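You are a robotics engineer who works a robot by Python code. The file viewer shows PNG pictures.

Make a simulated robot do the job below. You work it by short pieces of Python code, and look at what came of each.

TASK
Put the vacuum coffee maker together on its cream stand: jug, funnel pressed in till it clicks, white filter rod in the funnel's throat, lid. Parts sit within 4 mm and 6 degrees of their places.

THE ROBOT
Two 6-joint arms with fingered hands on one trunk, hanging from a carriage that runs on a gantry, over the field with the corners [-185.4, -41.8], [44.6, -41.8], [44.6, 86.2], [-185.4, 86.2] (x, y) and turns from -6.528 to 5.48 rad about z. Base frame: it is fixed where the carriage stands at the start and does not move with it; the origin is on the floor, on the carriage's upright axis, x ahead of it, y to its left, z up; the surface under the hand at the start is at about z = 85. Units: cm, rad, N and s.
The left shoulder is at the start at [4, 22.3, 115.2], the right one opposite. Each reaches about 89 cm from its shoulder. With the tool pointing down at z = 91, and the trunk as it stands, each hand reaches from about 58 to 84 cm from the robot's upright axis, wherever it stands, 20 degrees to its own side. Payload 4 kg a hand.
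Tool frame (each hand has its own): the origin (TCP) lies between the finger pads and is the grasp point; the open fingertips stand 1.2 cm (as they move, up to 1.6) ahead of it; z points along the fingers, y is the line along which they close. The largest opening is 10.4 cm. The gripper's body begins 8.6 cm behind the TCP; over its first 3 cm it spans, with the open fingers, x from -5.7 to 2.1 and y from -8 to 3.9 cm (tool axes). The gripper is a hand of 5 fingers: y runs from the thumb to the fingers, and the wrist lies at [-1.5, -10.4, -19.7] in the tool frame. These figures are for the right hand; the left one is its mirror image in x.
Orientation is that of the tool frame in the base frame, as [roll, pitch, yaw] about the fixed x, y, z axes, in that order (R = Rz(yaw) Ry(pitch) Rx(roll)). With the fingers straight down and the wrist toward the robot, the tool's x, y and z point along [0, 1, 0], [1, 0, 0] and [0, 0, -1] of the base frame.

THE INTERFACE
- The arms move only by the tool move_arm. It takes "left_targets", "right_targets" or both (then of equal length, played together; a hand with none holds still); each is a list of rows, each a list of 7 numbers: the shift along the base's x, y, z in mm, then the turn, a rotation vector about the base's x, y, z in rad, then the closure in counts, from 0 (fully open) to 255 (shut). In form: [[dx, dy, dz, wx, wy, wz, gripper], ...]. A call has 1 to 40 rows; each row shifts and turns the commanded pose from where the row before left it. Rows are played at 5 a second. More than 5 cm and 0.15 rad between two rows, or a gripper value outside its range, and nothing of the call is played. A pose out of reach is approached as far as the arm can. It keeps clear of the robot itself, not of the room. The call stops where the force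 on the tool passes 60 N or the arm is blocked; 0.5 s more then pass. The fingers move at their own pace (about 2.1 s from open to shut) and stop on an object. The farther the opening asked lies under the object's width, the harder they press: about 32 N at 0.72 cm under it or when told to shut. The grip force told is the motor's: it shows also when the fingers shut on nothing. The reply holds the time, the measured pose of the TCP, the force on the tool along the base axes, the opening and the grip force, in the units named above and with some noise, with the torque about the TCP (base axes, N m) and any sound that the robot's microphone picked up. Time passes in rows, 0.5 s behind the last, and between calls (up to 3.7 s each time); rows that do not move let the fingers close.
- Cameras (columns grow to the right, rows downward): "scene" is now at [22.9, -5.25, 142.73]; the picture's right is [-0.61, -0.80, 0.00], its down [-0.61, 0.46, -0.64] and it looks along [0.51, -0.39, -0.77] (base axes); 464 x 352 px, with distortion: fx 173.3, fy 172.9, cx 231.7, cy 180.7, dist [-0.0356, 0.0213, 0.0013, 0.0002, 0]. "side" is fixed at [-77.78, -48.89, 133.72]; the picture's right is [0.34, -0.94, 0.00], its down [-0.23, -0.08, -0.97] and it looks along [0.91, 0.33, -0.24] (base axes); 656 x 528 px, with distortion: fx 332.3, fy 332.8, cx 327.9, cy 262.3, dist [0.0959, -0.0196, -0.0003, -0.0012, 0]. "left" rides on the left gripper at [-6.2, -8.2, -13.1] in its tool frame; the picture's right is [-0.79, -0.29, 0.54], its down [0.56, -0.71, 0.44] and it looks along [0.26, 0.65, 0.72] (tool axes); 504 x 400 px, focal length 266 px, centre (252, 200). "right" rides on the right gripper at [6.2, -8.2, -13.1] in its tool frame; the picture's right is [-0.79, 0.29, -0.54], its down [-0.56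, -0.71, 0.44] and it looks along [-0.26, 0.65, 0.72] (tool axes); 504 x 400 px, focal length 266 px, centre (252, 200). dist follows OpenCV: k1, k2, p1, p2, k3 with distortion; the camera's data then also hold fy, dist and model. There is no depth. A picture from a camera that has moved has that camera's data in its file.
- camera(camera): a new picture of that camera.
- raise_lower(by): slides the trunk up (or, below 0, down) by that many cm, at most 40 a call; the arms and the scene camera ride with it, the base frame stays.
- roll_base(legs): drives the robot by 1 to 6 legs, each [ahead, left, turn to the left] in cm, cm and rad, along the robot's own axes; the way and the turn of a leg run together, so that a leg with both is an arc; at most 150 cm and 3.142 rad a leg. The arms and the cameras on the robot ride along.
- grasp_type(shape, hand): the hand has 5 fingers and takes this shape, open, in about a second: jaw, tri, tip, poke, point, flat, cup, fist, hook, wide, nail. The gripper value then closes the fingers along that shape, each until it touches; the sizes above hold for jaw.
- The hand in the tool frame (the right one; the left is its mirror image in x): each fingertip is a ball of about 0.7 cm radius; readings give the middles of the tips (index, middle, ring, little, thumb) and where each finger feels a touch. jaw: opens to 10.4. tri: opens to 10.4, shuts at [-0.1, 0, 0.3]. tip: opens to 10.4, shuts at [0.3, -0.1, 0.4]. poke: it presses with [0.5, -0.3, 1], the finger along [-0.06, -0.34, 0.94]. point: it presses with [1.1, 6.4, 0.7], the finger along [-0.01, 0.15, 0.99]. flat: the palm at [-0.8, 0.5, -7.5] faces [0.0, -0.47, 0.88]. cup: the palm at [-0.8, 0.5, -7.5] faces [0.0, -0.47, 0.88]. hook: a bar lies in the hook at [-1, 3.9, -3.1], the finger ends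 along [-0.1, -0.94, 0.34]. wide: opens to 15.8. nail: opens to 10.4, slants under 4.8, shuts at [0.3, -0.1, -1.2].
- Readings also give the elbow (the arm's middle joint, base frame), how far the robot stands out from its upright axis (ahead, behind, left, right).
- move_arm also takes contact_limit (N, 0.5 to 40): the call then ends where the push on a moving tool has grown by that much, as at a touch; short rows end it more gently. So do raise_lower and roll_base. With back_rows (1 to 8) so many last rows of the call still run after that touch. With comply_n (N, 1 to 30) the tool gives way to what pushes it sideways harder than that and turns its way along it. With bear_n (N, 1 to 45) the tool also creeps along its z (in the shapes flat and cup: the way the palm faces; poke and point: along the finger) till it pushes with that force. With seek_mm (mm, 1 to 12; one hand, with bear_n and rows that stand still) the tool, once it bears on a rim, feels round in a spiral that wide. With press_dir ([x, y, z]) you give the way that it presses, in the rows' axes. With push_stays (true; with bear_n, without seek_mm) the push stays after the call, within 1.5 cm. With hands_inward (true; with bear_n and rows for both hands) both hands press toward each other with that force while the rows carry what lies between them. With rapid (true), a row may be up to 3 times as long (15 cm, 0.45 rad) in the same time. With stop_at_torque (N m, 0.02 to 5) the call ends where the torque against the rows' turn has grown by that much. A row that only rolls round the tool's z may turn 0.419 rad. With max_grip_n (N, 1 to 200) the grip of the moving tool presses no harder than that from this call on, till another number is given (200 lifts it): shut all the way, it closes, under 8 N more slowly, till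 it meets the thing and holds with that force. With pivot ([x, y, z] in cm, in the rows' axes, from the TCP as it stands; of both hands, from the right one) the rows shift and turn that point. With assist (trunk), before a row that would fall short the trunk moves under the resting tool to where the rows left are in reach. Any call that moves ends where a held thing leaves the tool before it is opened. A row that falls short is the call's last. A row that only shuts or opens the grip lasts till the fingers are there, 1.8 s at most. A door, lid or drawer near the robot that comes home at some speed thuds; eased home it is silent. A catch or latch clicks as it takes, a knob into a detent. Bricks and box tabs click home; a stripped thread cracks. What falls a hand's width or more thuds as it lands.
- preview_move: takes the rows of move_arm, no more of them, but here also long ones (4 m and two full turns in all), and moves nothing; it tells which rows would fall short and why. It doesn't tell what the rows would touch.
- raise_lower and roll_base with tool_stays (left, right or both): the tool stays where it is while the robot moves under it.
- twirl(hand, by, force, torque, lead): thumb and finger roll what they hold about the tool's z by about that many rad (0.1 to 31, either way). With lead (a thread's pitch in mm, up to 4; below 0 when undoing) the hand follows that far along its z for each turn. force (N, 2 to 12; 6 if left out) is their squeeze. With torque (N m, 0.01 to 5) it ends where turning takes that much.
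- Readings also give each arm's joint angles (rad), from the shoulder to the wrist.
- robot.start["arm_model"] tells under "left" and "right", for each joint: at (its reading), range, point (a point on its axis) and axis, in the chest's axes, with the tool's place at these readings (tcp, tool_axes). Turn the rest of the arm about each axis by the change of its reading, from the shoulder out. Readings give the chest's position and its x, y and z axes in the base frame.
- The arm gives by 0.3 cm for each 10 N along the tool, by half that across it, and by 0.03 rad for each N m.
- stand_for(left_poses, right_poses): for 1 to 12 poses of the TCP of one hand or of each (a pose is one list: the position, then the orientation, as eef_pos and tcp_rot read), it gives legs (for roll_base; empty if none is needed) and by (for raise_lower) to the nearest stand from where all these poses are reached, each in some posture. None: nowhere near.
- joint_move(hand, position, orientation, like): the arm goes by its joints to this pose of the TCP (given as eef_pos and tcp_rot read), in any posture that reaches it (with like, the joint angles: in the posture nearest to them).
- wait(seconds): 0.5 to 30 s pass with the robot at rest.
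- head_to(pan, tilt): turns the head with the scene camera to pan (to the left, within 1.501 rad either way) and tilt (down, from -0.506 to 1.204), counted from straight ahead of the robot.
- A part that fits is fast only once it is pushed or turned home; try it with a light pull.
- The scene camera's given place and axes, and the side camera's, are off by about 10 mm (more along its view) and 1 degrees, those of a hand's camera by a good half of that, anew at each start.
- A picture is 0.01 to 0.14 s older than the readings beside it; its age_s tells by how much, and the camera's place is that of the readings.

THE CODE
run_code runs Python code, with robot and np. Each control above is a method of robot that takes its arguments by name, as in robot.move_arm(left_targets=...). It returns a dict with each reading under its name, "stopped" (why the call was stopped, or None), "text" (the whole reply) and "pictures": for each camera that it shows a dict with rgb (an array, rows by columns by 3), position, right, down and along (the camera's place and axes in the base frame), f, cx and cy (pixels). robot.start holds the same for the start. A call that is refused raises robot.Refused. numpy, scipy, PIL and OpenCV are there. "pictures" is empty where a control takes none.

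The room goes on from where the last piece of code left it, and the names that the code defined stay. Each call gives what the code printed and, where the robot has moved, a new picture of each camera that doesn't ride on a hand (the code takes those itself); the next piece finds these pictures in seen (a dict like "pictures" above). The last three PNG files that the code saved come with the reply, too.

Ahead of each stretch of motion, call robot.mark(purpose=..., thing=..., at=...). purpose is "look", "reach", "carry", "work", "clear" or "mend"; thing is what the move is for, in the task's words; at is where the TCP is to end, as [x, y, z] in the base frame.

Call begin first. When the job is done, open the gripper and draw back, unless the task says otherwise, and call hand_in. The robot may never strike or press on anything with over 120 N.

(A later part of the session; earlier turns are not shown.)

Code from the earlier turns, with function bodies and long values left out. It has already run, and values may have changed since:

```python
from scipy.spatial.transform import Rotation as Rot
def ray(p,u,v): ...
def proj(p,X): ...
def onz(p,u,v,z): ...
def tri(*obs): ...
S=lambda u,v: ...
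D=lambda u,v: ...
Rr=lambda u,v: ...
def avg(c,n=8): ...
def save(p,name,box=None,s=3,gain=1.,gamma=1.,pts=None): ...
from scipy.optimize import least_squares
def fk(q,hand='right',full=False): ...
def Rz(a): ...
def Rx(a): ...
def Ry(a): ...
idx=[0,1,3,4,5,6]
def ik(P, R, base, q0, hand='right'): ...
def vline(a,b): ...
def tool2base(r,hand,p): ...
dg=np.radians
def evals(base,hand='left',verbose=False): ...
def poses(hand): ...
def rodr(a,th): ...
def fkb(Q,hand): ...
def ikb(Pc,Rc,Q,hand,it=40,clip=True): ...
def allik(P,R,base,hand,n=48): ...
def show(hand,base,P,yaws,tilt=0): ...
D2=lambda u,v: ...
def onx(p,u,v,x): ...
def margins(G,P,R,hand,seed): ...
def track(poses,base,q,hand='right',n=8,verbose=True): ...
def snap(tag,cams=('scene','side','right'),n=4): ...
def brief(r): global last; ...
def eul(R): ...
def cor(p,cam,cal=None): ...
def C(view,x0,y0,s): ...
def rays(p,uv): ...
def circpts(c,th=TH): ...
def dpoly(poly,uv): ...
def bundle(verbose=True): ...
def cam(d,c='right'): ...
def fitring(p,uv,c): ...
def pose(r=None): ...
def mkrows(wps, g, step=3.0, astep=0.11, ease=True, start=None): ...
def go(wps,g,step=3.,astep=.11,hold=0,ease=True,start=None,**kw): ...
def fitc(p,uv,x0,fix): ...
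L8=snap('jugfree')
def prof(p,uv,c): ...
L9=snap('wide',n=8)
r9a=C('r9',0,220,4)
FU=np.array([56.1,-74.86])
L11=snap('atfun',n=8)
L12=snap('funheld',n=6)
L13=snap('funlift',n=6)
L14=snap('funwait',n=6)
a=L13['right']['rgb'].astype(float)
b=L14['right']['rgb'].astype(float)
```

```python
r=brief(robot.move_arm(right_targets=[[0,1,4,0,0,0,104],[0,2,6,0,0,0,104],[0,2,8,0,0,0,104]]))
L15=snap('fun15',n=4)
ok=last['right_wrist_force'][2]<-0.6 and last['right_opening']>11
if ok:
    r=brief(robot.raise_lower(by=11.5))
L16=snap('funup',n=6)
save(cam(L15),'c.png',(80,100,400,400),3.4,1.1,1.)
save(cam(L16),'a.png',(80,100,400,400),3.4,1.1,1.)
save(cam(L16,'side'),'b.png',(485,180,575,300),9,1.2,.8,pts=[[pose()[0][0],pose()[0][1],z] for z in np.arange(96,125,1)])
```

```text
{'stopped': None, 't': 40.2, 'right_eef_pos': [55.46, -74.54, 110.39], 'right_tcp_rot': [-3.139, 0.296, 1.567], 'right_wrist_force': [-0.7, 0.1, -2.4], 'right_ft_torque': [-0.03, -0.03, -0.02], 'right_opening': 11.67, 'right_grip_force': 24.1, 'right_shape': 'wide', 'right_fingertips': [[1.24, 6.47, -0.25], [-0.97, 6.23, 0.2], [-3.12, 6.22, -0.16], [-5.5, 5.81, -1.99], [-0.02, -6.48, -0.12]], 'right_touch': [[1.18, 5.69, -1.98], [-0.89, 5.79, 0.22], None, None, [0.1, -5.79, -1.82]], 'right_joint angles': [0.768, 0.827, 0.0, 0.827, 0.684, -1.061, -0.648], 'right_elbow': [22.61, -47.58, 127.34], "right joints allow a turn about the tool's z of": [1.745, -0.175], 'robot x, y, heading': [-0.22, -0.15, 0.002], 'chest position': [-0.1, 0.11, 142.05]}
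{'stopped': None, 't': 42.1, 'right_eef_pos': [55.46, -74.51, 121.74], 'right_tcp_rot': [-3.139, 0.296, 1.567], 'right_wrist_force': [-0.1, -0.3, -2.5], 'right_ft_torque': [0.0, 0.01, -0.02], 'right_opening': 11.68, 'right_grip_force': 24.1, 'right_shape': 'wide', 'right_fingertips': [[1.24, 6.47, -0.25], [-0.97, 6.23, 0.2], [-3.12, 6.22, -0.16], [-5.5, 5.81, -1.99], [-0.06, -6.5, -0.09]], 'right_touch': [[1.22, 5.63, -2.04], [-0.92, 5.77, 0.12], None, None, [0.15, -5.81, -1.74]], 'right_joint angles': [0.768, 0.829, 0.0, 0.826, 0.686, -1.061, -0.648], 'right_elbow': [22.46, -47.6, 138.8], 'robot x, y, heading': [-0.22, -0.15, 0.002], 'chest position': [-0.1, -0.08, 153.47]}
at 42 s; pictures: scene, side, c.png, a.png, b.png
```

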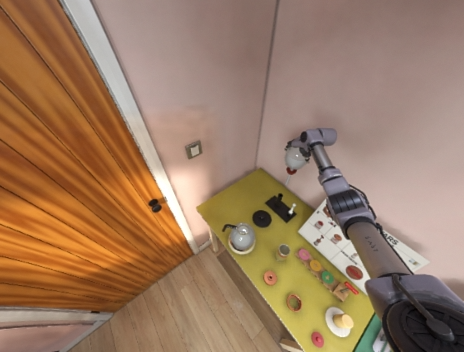

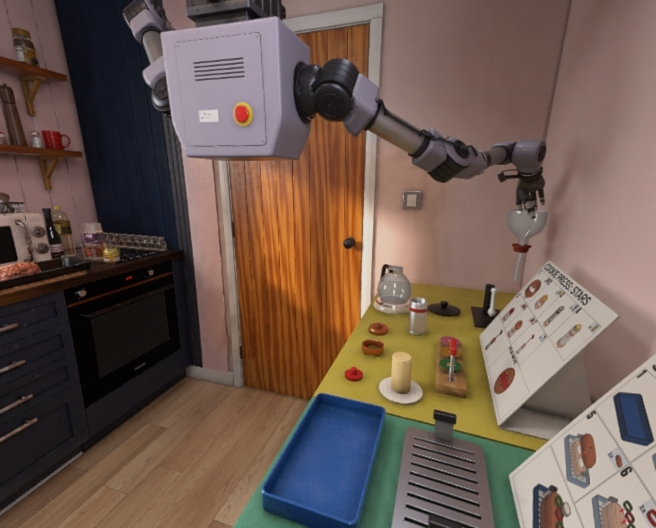

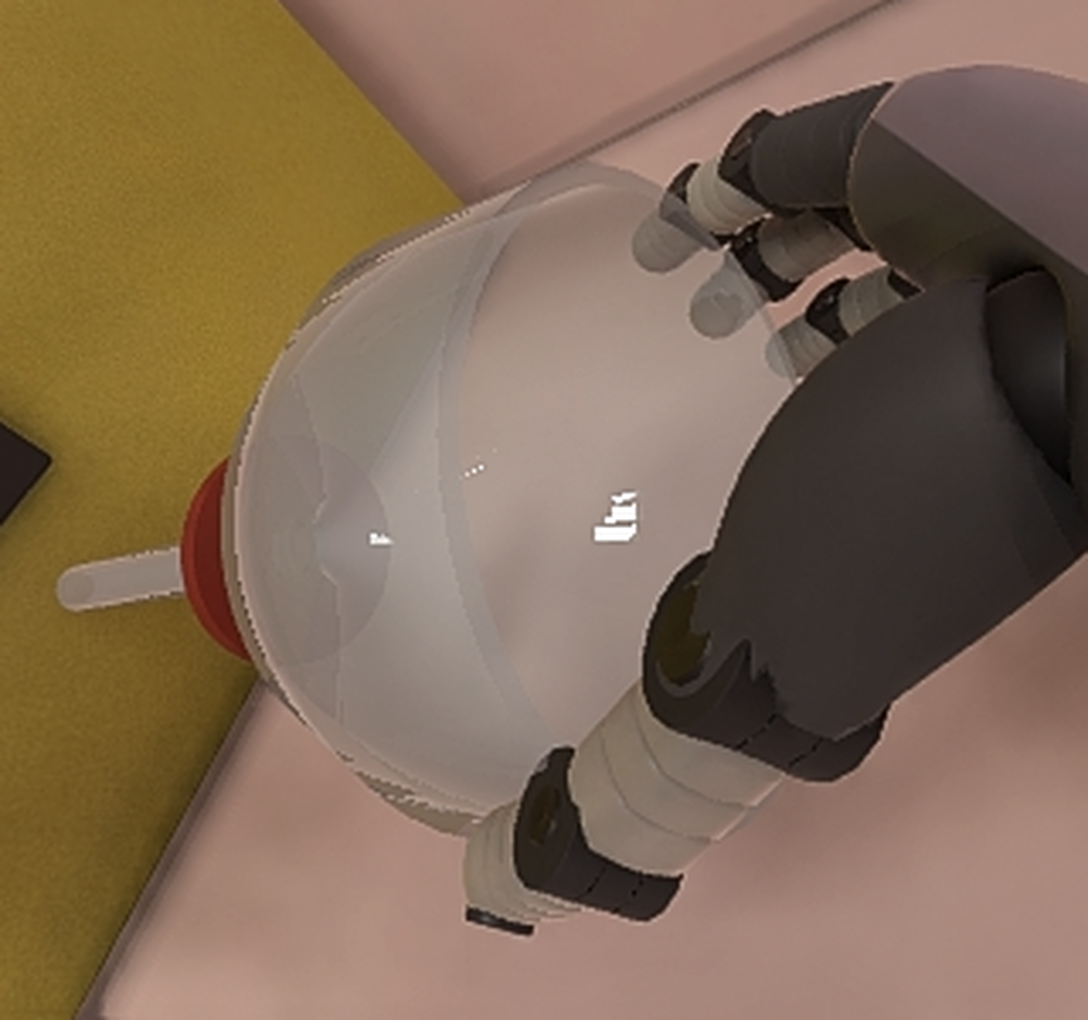

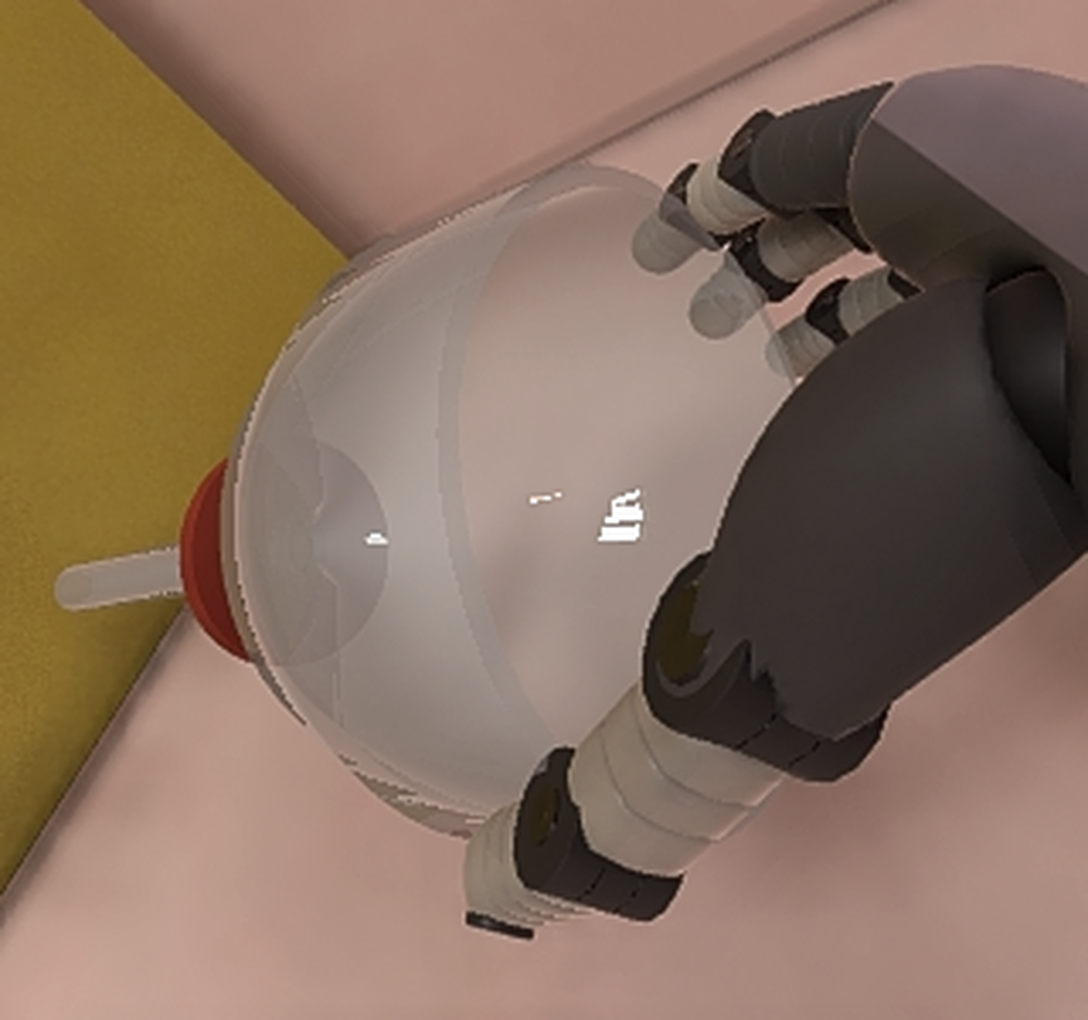

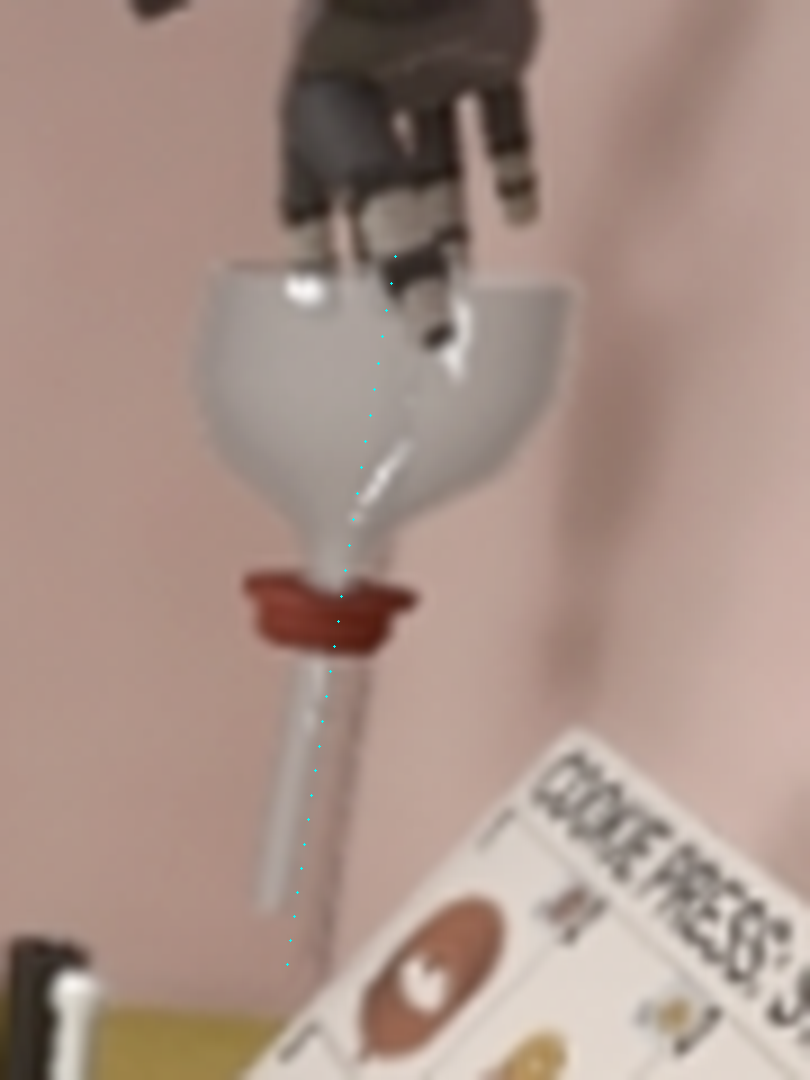

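```python
def funR(x): return Rot.from_rotvec([x[3],x[4],0]).as_matrix()
def funpts(x,h,r): # x[:3] = flange top centre
    return circpts([0,0,h,r])@funR(x).T+x[:3]
HF,HR=-13.15,12.0
def fitfun(x0,obs,verbose=True):
    def f(x):
        e=[]
        for p,kind,uv,w in obs:
            if kind=='pt': h,uv=uv; e.append((proj(p,x[:3]+funR(x)[:,2]*h)-uv).ravel()*w)
            else: h,r_,uv=uv; e.append(dpoly(proj(p,funpts(x,h,r_)),uv)*w)
        return np.concatenate(e)
    s=least_squares(f,x0,x_scale=[1,1,1,.05,.05])
    if verbose: print('flange',s.x[:3],'tilt deg',np.degrees(s.x[3:]),'foot',s.x[:3]+funR(s.x)[:,2]*HF,'res',np.abs(s.fun).max().round(1))
    return s.x
h_=lambda *a:C('',80,100,3.4)(*a)[1]
p=cam(L11);sd_=lambda *a:C('',485,200,10)(*a)[1]
x11=fitfun([*FU,98.07,0,0],[(p,'pt',(HF,h_(108,578)),2),(p,'c',(0,2.89,h_(417,520,345,415,330,640)),1),(p,'c',(HR,5.8,h_(610,127,700,166,790,272,472,400,490,255,520,610)),1),(p,'c',(-.5,2.89,h_(214,535,235,470,245,610)),1),(cam(L11,'side'),'pt',(HR,sd_(390,490)),1)])
p=cam(L16);se_=lambda *a:C('',485,180,9)(*a)[1];ps=cam(L16,'side')
x16=fitfun([55.5,-74.3,111.4,0,0],[(p,'pt',(HF,h_(74,588)),2),(p,'c',(0,2.89,h_(388,550,305,437,290,667)),1),(p,'c',(HR,5.8,h_(590,165,660,187,770,330,440,440,455,300,495,665)),1),(p,'c',(-.5,2.89,h_(181,555,205,485,215,635)),1),(ps,'pt',(HR,se_(397,275)),1),(ps,'pt',(HF,se_(268,910)),1),(ps,'pt',(-.25,se_(331,592)),1)])
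Pn,Rn=pose(L16['r'])
fl_t=Rn.T@(x16[:3]-Pn);ax_t=Rn.T@funR(x16)[:,2];print(fl_t,ax_t)
MO=np.array([48.47,-32.3]);ZM=101.85
def upright(Rg,ax_t):
    a=Rg@ax_t;c=np.cross(a,[0,0,1.]);return Rot.from_rotvec(c/np.linalg.norm(c)*np.arcsin(np.linalg.norm(c))).as_matrix()@Rg
Ri=upright(Rz(dg(12))@Rn,ax_t)
Pab=np.r_[MO,ZM+13.15+1.6]-Ri@fl_t;print(Pab,eul(Ri))
q0=np.array(last['right_joint angles'])[idx]
track([('now',Pn,Rn),('a',[54.5,-68,125],Rn),('b',Pab+[1,-6,.3],Ri),('ab',Pab,Ri),('in',Pab-[0,0,15],Ri)],(-.1,-.1,153.5,0),q0)
```

```text
flange [ 56.14 -74.74  98.13] tilt deg [0.05 0.38] foot [ 56.06 -74.73  84.98] res 1.9
flange [ 55.42 -73.95 111.32] tilt deg [1.59 0.85] foot [ 55.22 -73.58  98.18] res 1.4
[ 3.58 -0.02  9.8 ] [-0.32  0.01 -0.95]
[ 48.41 -32.59 127.03] [3.128398769661736, 0.32359488356821653, 1.7716261871899643]
   now [ 0.77  0.82  0.82  0.68 -1.06 -0.65] err 0.00 marg 0.78 elbow [ 22. -48. 139.] wrist [ 45. -70. 141.]
     a [ 0.49  0.89  1.31  0.69 -1.2  -0.3 ] err 0.00 marg 0.81 elbow [ 17. -49. 136.] wrist [ 44. -64. 144.]
     b [ 0.28  0.41  2.19  0.25 -1.73 -0.14] err 0.00 marg 0.27 elbow [ 15. -36. 124.] wrist [ 38. -36. 146.]
    ab [ 0.31  0.08  2.22 -0.05 -1.82 -0.34] err 0.00 marg 0.18 elbow [ 17. -25. 122.] wrist [ 37. -30. 146.]
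    in [ 0.04  0.06  1.99 -0.08 -1.32 -0.3 ] err 0.00 marg 0.25 elbow [  8. -24. 119.] wrist [ 37. -30. 131.]
at 42 s; pictures: none, as the robot has not moved
```

```python
robot.mark(purpose='carry',thing='funnel',at=[48.4,-32.6,112.5])
Rhalf=Rot.from_rotvec(Rot.from_matrix(Ri@Rn.T).as_rotvec()*.3).as_matrix()@Rn
r=go([([54,-65,126],Rhalf),(Pab+[.8,-5,.4],Ri),(Pab,Ri)],104,2.5)
L17=snap('funabove',n=6)
Pn,Rn=pose();foot=Pn+Rn@(fl_t+ax_t*HF);print('foot',foot)
save(cam(L17),'a.png',(20,180,260,380),4.5,1.1,1.,pts=np.r_[circpts([*MO,ZM,2.8])[::6],[foot]])
save(cam(L17,'side'),'b.png',(360,170,440,320),7,1.2,.8,pts=[[*MO,z] for z in np.arange(100,130,1)])
save(cam(L17,'scene'),'c.png',(200,190,290,280),10,1.2,.8,pts=circpts([*MO,ZM,2.8])[::12])
```

```text
{'stopped': None, 't': 47.4, 'right_eef_pos': [48.39, -32.75, 127.39], 'right_tcp_rot': [3.126, 0.331, 1.773], 'right_wrist_force': [-0.1, 0.1, -1.3], 'right_ft_torque': [-0.01, 0.01, 0.0], 'right_opening': 11.69, 'right_grip_force': 24.2, 'right_shape': 'wide', 'right_fingertips': [[1.24, 6.47, -0.25], [-0.97, 6.23, 0.2], [-3.12, 6.22, -0.16], [-5.5, 5.81, -1.99], [-0.06, -6.5, -0.09]], 'right_touch': [[1.2, 5.74, -1.93], [-1.02, 5.82, 0.17], None, None, [0.04, -5.75, -1.74]], 'right_joint angles': [0.312, 0.087, 0.0, 2.234, -0.051, -1.829, -0.344], 'right_elbow': [17.4, -25.47, 121.85], "right joints allow a turn about the tool's z of": [0.524, -0.698], 'robot x, y, heading': [-0.22, -0.15, 0.002], 'chest position': [-0.11, -0.09, 153.48]}
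foot [ 48.53 -32.62 103.81]
at 47 s; pictures: scene, side, a.png, b.png, c.png
```

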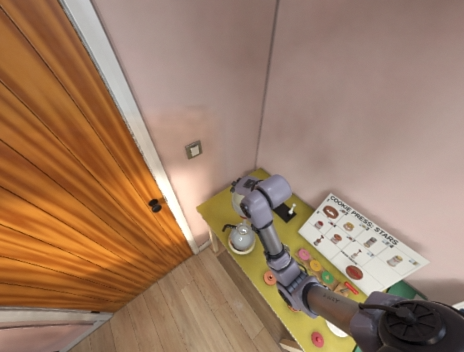

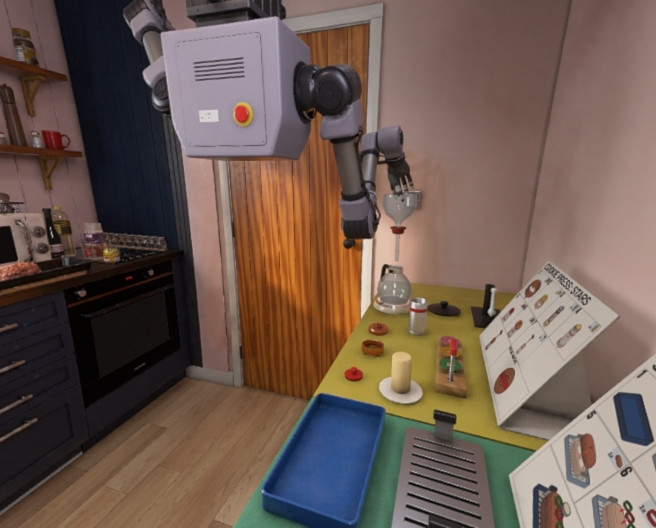

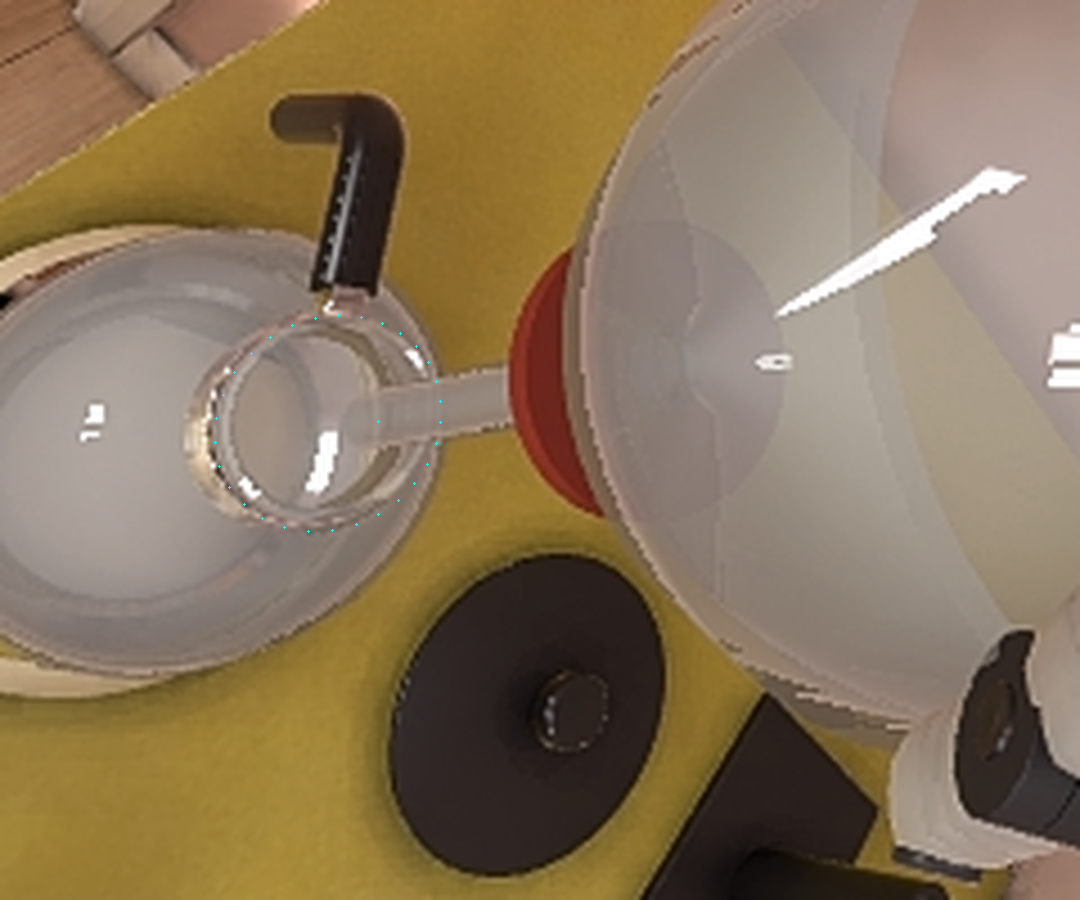

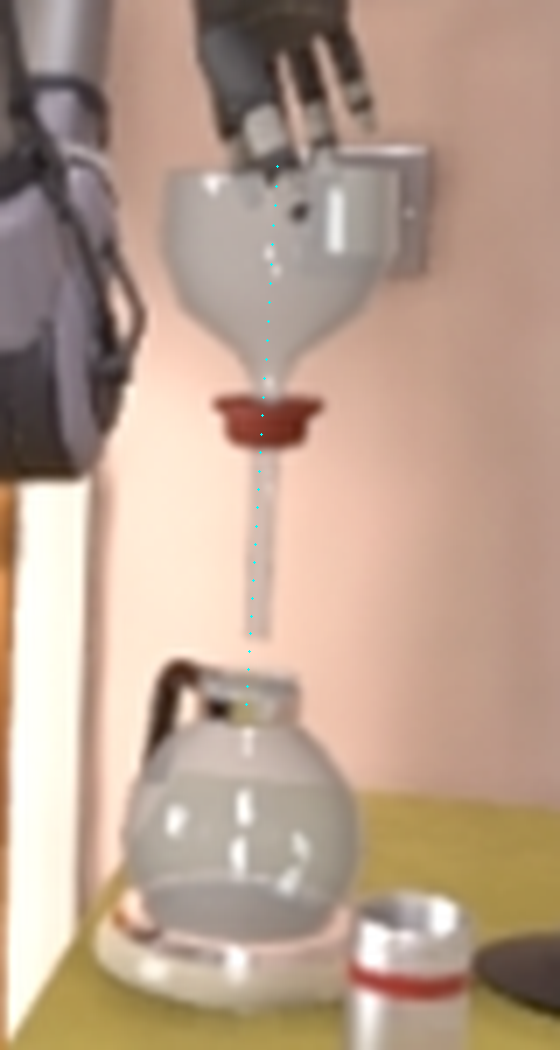

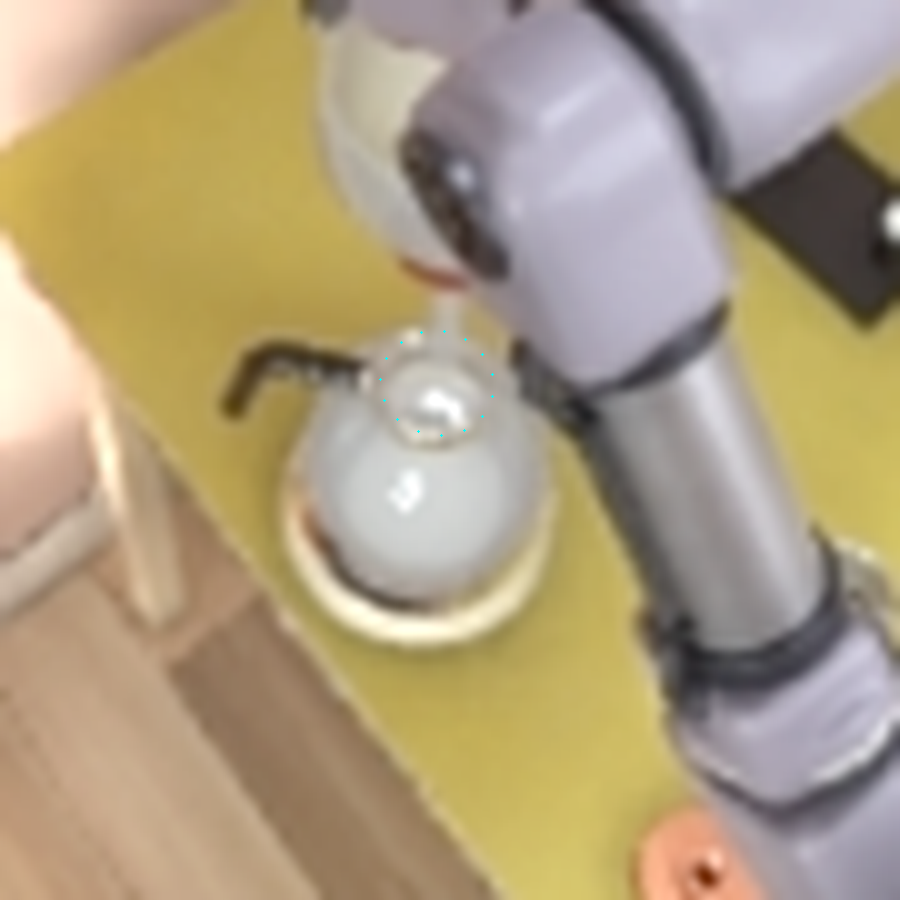

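```python
Pn,Rn=pose();Ri=upright(Rn,ax_t)
Pin=np.r_[MO+[0.03,0],ZM+3.6]-Ri@fl_t;print(Pin)
r=go([(Pin+[0,0,7],Ri),(Pin,Ri)],104,1.8,hold=1)
L18=snap('funnear',n=8)
Pn,Rn=pose();fl=Pn+Rn@fl_t;print('flange',fl,'axis',Rn@ax_t)
save(cam(L18),'a.png',(60,190,220,330),7,1.1,1.,pts=np.r_[circpts([*MO,ZM,2.8])[::6],circpts([*fl,2.89])[::10]])
save(cam(L18,'side'),'b.png',(370,220,425,295),14,1.2,.8,pts=[[*MO,z] for z in np.arange(100,120,1)])
```

```text
[ 48.45 -32.59 115.88]
{'stopped': None, 't': 49.9, 'right_eef_pos': [48.33, -32.56, 115.66], 'right_tcp_rot': [3.126, 0.32, 1.771], 'right_wrist_force': [0.7, -0.1, -2.2], 'right_ft_torque': [-0.04, 0.01, 0.01], 'right_opening': 11.7, 'right_grip_force': 23.7, 'right_shape': 'wide', 'right_fingertips': [[1.24, 6.47, -0.25], [-0.97, 6.23, 0.2], [-3.12, 6.22, -0.16], [-5.5, 5.81, -1.99], [-0.06, -6.5, -0.09]], 'right_touch': [[1.2, 5.72, -1.98], [-0.98, 5.84, 0.27], None, None, [0.13, -5.86, -1.69]], 'right_joint angles': [0.08, 0.07, 0.0, 2.075, -0.063, -1.445, -0.307], 'right_elbow': [9.91, -24.76, 119.56], "right joints allow a turn about the tool's z of": [0.698, -1.222], 'robot x, y, heading': [-0.22, -0.15, 0.002], 'chest position': [-0.11, -0.08, 153.48]}
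flange [ 48.4  -32.23 105.23] axis [-0. -0.  1.]
at 50 s; pictures: scene, side, a.png, b.png
```

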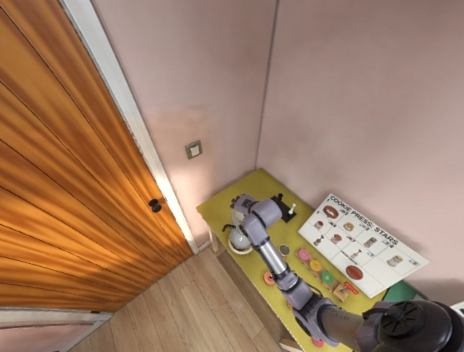

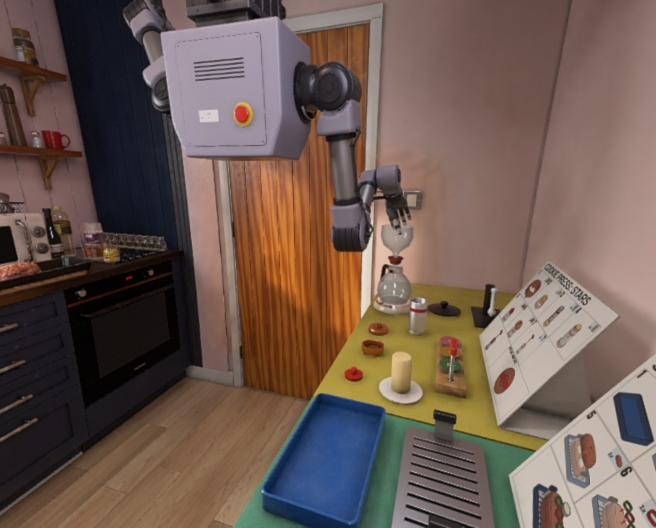

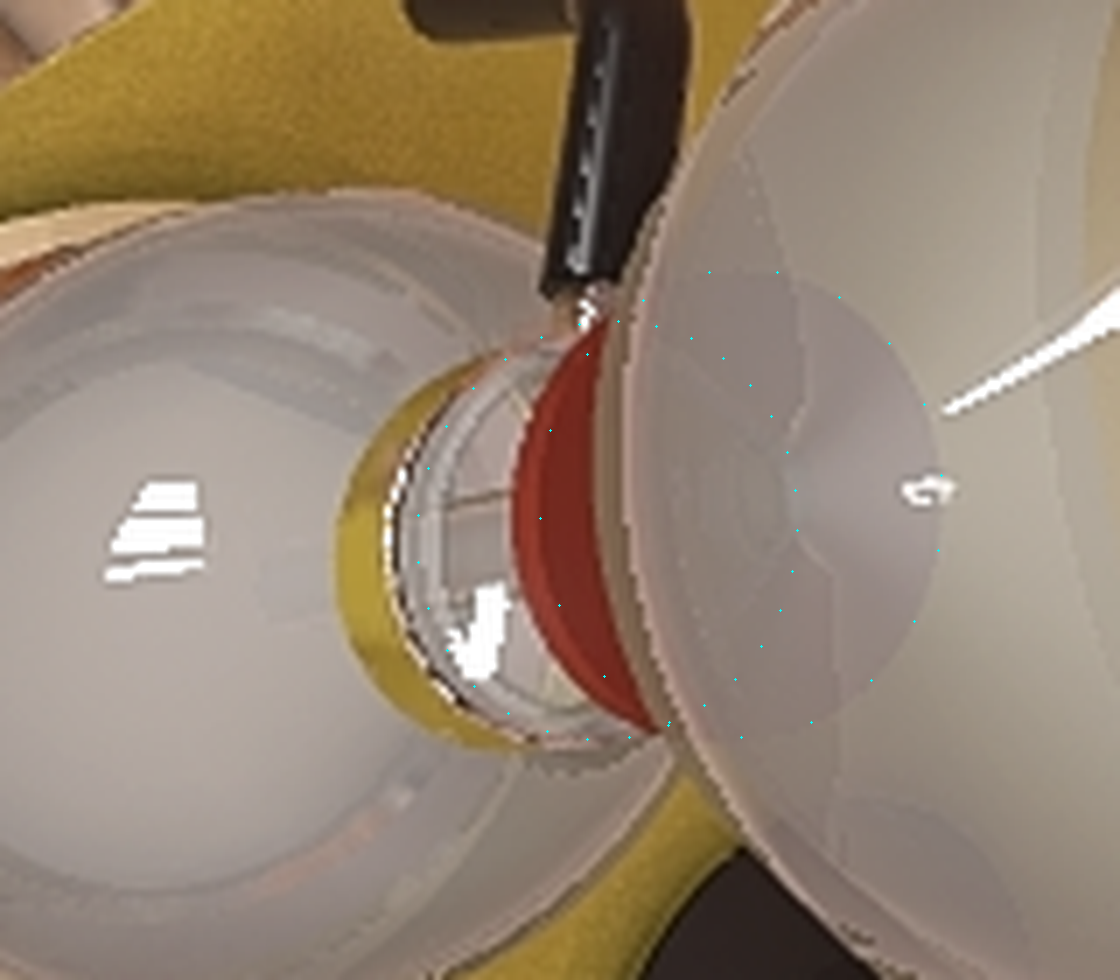

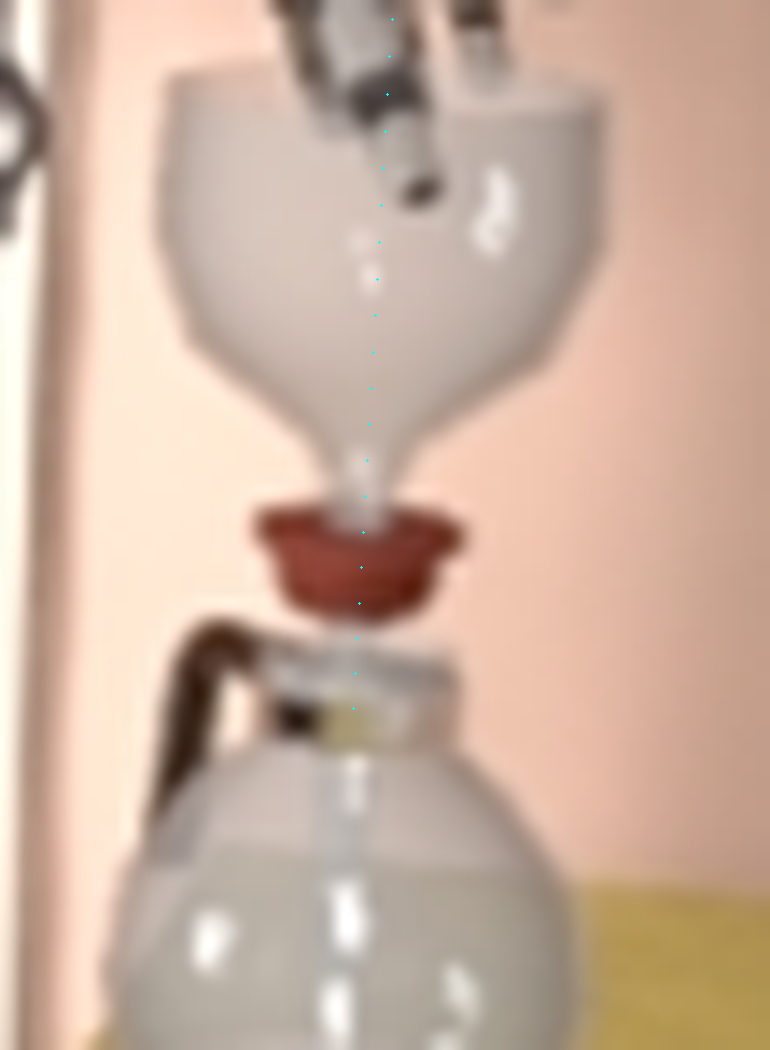

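```python
k18=lambda *a:C('',60,190,7)(*a)[1];k17=lambda *a:C('',20,180,4.5)(*a)[1];k8=lambda *a:C('',90,170,4)(*a)[1]
def fitm(obs,x0):
    s=least_squares(lambda x:np.concatenate([dpoly(proj(p,circpts(x)),uv) for p,uv in obs]),x0);return s.x,np.abs(s.fun).max().round(1)
print('band bottom',fitm([(cam(L18),k18(335,560,347,480,400,403,465,362,368,675,440,735,505,752)),(cam(L17),k17(185,435,200,385,200,490,240,520)),(cam(L8),k8(523,340,535,275,545,420,590,490))],[*MO,100,3]))
print('band top',fitm([(cam(L18),k18(386,540,400,470,440,405,415,655,470,713,540,745)),(cam(L17),k17(208,440,225,375,235,500,300,530)),(cam(L8),k8(575,290,582,360,615,430,680,490)),(cam(L9),r9a(200,495,290,510,350,580,360,660,100,525)[1])],[*MO,101,3]))
p=cam(L18);ps=cam(L18,'side');sf=lambda *a:C('',370,220,14)(*a)[1]
x18=fitfun([*fl,0,0],[(p,'c',(0,2.89,k18(942,490,740,268,880,330,900,650,770,738,537,500,560,400,560,620)),1),(p,'c',(-.5,2.89,k18(511,510,545,385,560,660)),1),(ps,'pt',(HR,sf(388,90)),1),(ps,'pt',(-.25,sf(361,531)),1),(p,'pt',(HF,k18(275,585)),.7)])
print(prof(ps,sf(268,715,462,720,103,960,590,975,252,522,470,540,275,565,440,580,290,608,420,615),MO))
```

```text
band bottom (array([ 48.5 , -32.34,  99.5 ,   2.82]), np.float64(1.5))
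band top (array([ 48.55, -32.41, 101.  ,   2.86]), np.float64(1.4))
flange [ 48.24 -32.12 105.46] tilt deg [1.08 0.87] foot [ 48.04 -31.87  92.32] res 0.9
[[  2.31  99.69]
 [ -2.91  99.87]
 [  6.56  92.34]
 [ -6.71  92.89]
 [  3.   105.15]
 [ -2.84 104.94]
 [  2.32 103.97]
 [ -2.11 103.77]
 [  1.86 102.77]
 [ -1.63 102.76]]
at 50 s; pictures: none, as the robot has not moved
```

```python
robot.mark(purpose='work',thing='funnel',at=[48.55,-32.8,112.5])
rows=[[1.2,-1.4,-4,0,0,0,104]]*2+[[0,0,-4,0,0,0,104]]*3+[[0,0,-2.5,0,0,0,104]]*7
r=brief(robot.move_arm(right_targets=rows,contact_limit=8))
print([l for l in r['text'].split('\n') if not l.startswith(('left','right'))])
L19=snap('funtouch',n=8)
Pn,Rn=pose();fl=Pn+Rn@fl_t;print('flange',fl,'axis',Rn@ax_t)
save(cam(L19),'a.png',(60,190,220,330),7,1.1,1.)
save(cam(L19,'side'),'b.png',(370,220,425,295),14,1.2,.8,pts=[[*MO,z] for z in np.arange(100,120,1)])
```

```text
{'stopped': "stopped in row 12 (right hand): the force on the tool changed by as much as was asked; the commanded pose now lies on the row's line, as far along as the tool got", 't': 52.8, 'right_eef_pos': [48.66, -32.74, 112.73], 'right_tcp_rot': [3.13, 0.32, 1.773], 'right_wrist_force': [-0.4, -0.4, -0.4], 'right_ft_torque': [-0.03, 0.06, -0.01], 'right_opening': 11.79, 'right_grip_force': 23.9, 'right_shape': 'wide', 'right_fingertips': [[1.24, 6.47, -0.25], [-0.97, 6.23, 0.2], [-3.12, 6.22, -0.16], [-5.5, 5.81, -1.99], [-0.21, -6.52, -0.14]], 'right_touch': [[1.23, 5.75, -2.02], [-0.95, 5.81, 0.13], None, None, [0.0, -5.77, -1.65]], 'right_joint angles': [0.047, 0.073, 0.0, 2.009, -0.065, -1.347, -0.297], 'right_elbow': [8.68, -24.91, 119.21], "right joints allow a turn about the tool's z of": [1.047, -1.396], 'robot x, y, heading': [-0.22, -0.15, 0.002],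 'chest position': [-0.1, -0.09, 153.47], 'stopped in row 12 (right hand)': "the force on the tool changed by as much as was asked; the commanded pose now lies on the row's line, as far along as the tool got"}
['t: 52.8', 'trunk travel left (down, up): [-78.8, 1.2]', 'robot x, y, heading: [-0.22, -0.15, 0.002]', 'stands out: [66.8, 9.4, 54.7, 36.9]', 'chest position: [-0.1, -0.09, 153.47]', 'chest axes: [[1.0, 0.0, -0.0001], [0.0, 1.0, 0.0001], [0.0001, -0.0001, 1.0]]', 'head pan, tilt: [-0.651, 0.873]', "stopped in row 12 (right hand): the force on the tool changed by as much as was asked; the commanded pose now lies on the row's line, as far along as the tool got"]
flange [ 48.69 -32.41 102.3 ] axis [ 0. -0.  1.]
at 53 s; pictures: scene, side, a.png, b.png
```

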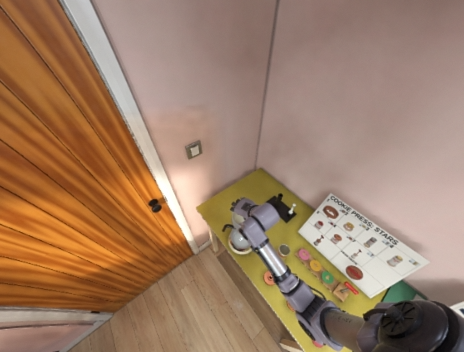

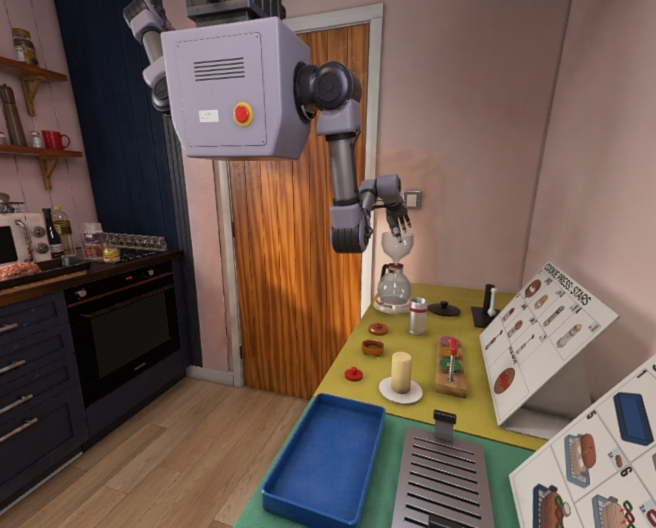

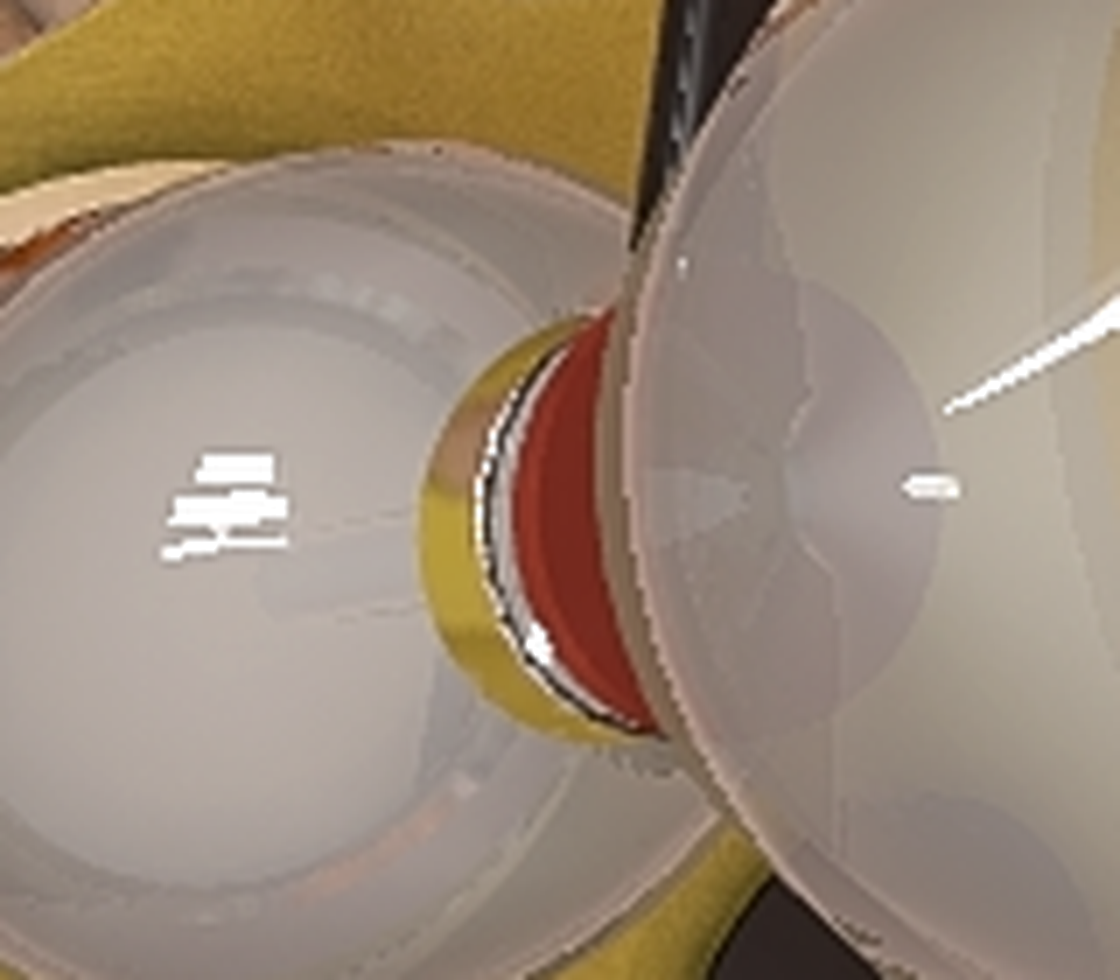

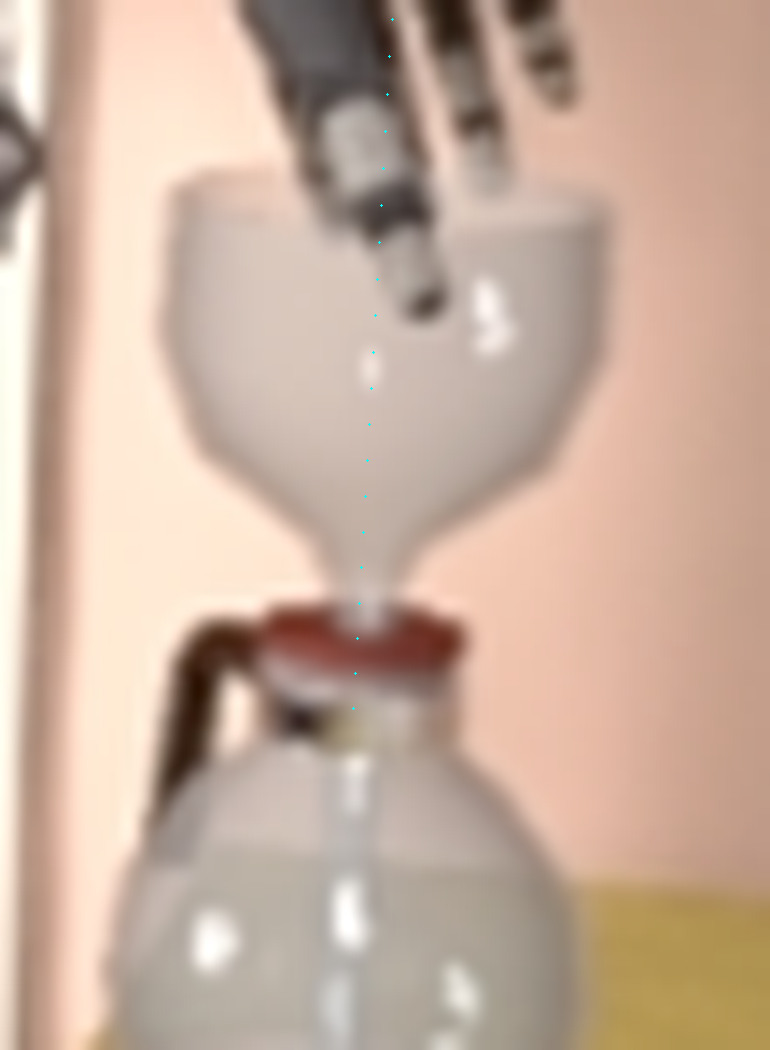

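```python
def other(r): print([l for l in r['text'].split('\n') if not l.startswith(('left','right','chest','trunk','robot','stands','head'))])
r=brief(robot.move_arm(right_targets=[[0,0,-1.5,0,0,0,104]]*10,contact_limit=24));other(r)
L20=snap('funpress',n=8)
Pn,Rn=pose();fl=Pn+Rn@fl_t;print('flange',fl,'axis',Rn@ax_t)
save(cam(L20),'a.png',(60,190,220,330),7,1.1,1.)
save(cam(L20,'side'),'b.png',(370,220,425,295),14,1.2,.8,pts=[[*MO,z] for z in np.arange(100,120,1)])
```

```text
{'stopped': "stopped in row 10 (right hand): the force on the tool changed by as much as was asked; the commanded pose now lies on the row's line, as far along as the tool got", 't': 55.4, 'right_eef_pos': [48.64, -32.75, 112.73], 'right_tcp_rot': [3.136, 0.323, 1.771], 'right_wrist_force': [-2.2, 1.2, 3.2], 'right_ft_torque': [0.0, 0.21, -0.05], 'right_opening': 11.89, 'right_grip_force': 24.0, 'right_shape': 'wide', 'right_fingertips': [[1.16, 6.45, -0.26], [-0.97, 6.39, 0.05], [-3.12, 6.22, -0.16], [-5.5, 5.81, -1.99], [-0.25, -6.19, -0.05]], 'right_touch': [[1.22, 5.78, -2.06], [-0.91, 5.89, -0.03], None, None, [-0.04, -5.75, -1.72]], 'right_joint angles': [0.051, 0.068, 0.0, 2.0, -0.072, -1.349, -0.298], 'right_elbow': [8.83, -24.57, 119.43], "right joints allow a turn about the tool's z of": [1.047, -1.396], 'robot x, y, heading': [-0.22, -0.15, 0.002], 'chest position': [-0.1, -0.09, 153.46], 'heard': 'snap', 'stopped in row 10 (right hand)': "the force on the tool changed by as much as was asked; the commanded pose now lies on the row's line, as far along as the tool got"}
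['t: 55.4', 'heard: snap', "stopped in row 10 (right hand): the force on the tool changed by as much as was asked; the commanded pose now lies on the row's line, as far along as the tool got"]
flange [ 48.62 -32.47 102.3 ] axis [0.01 0.   1.  ]
at 55 s; pictures: scene, side, a.png, b.png
```

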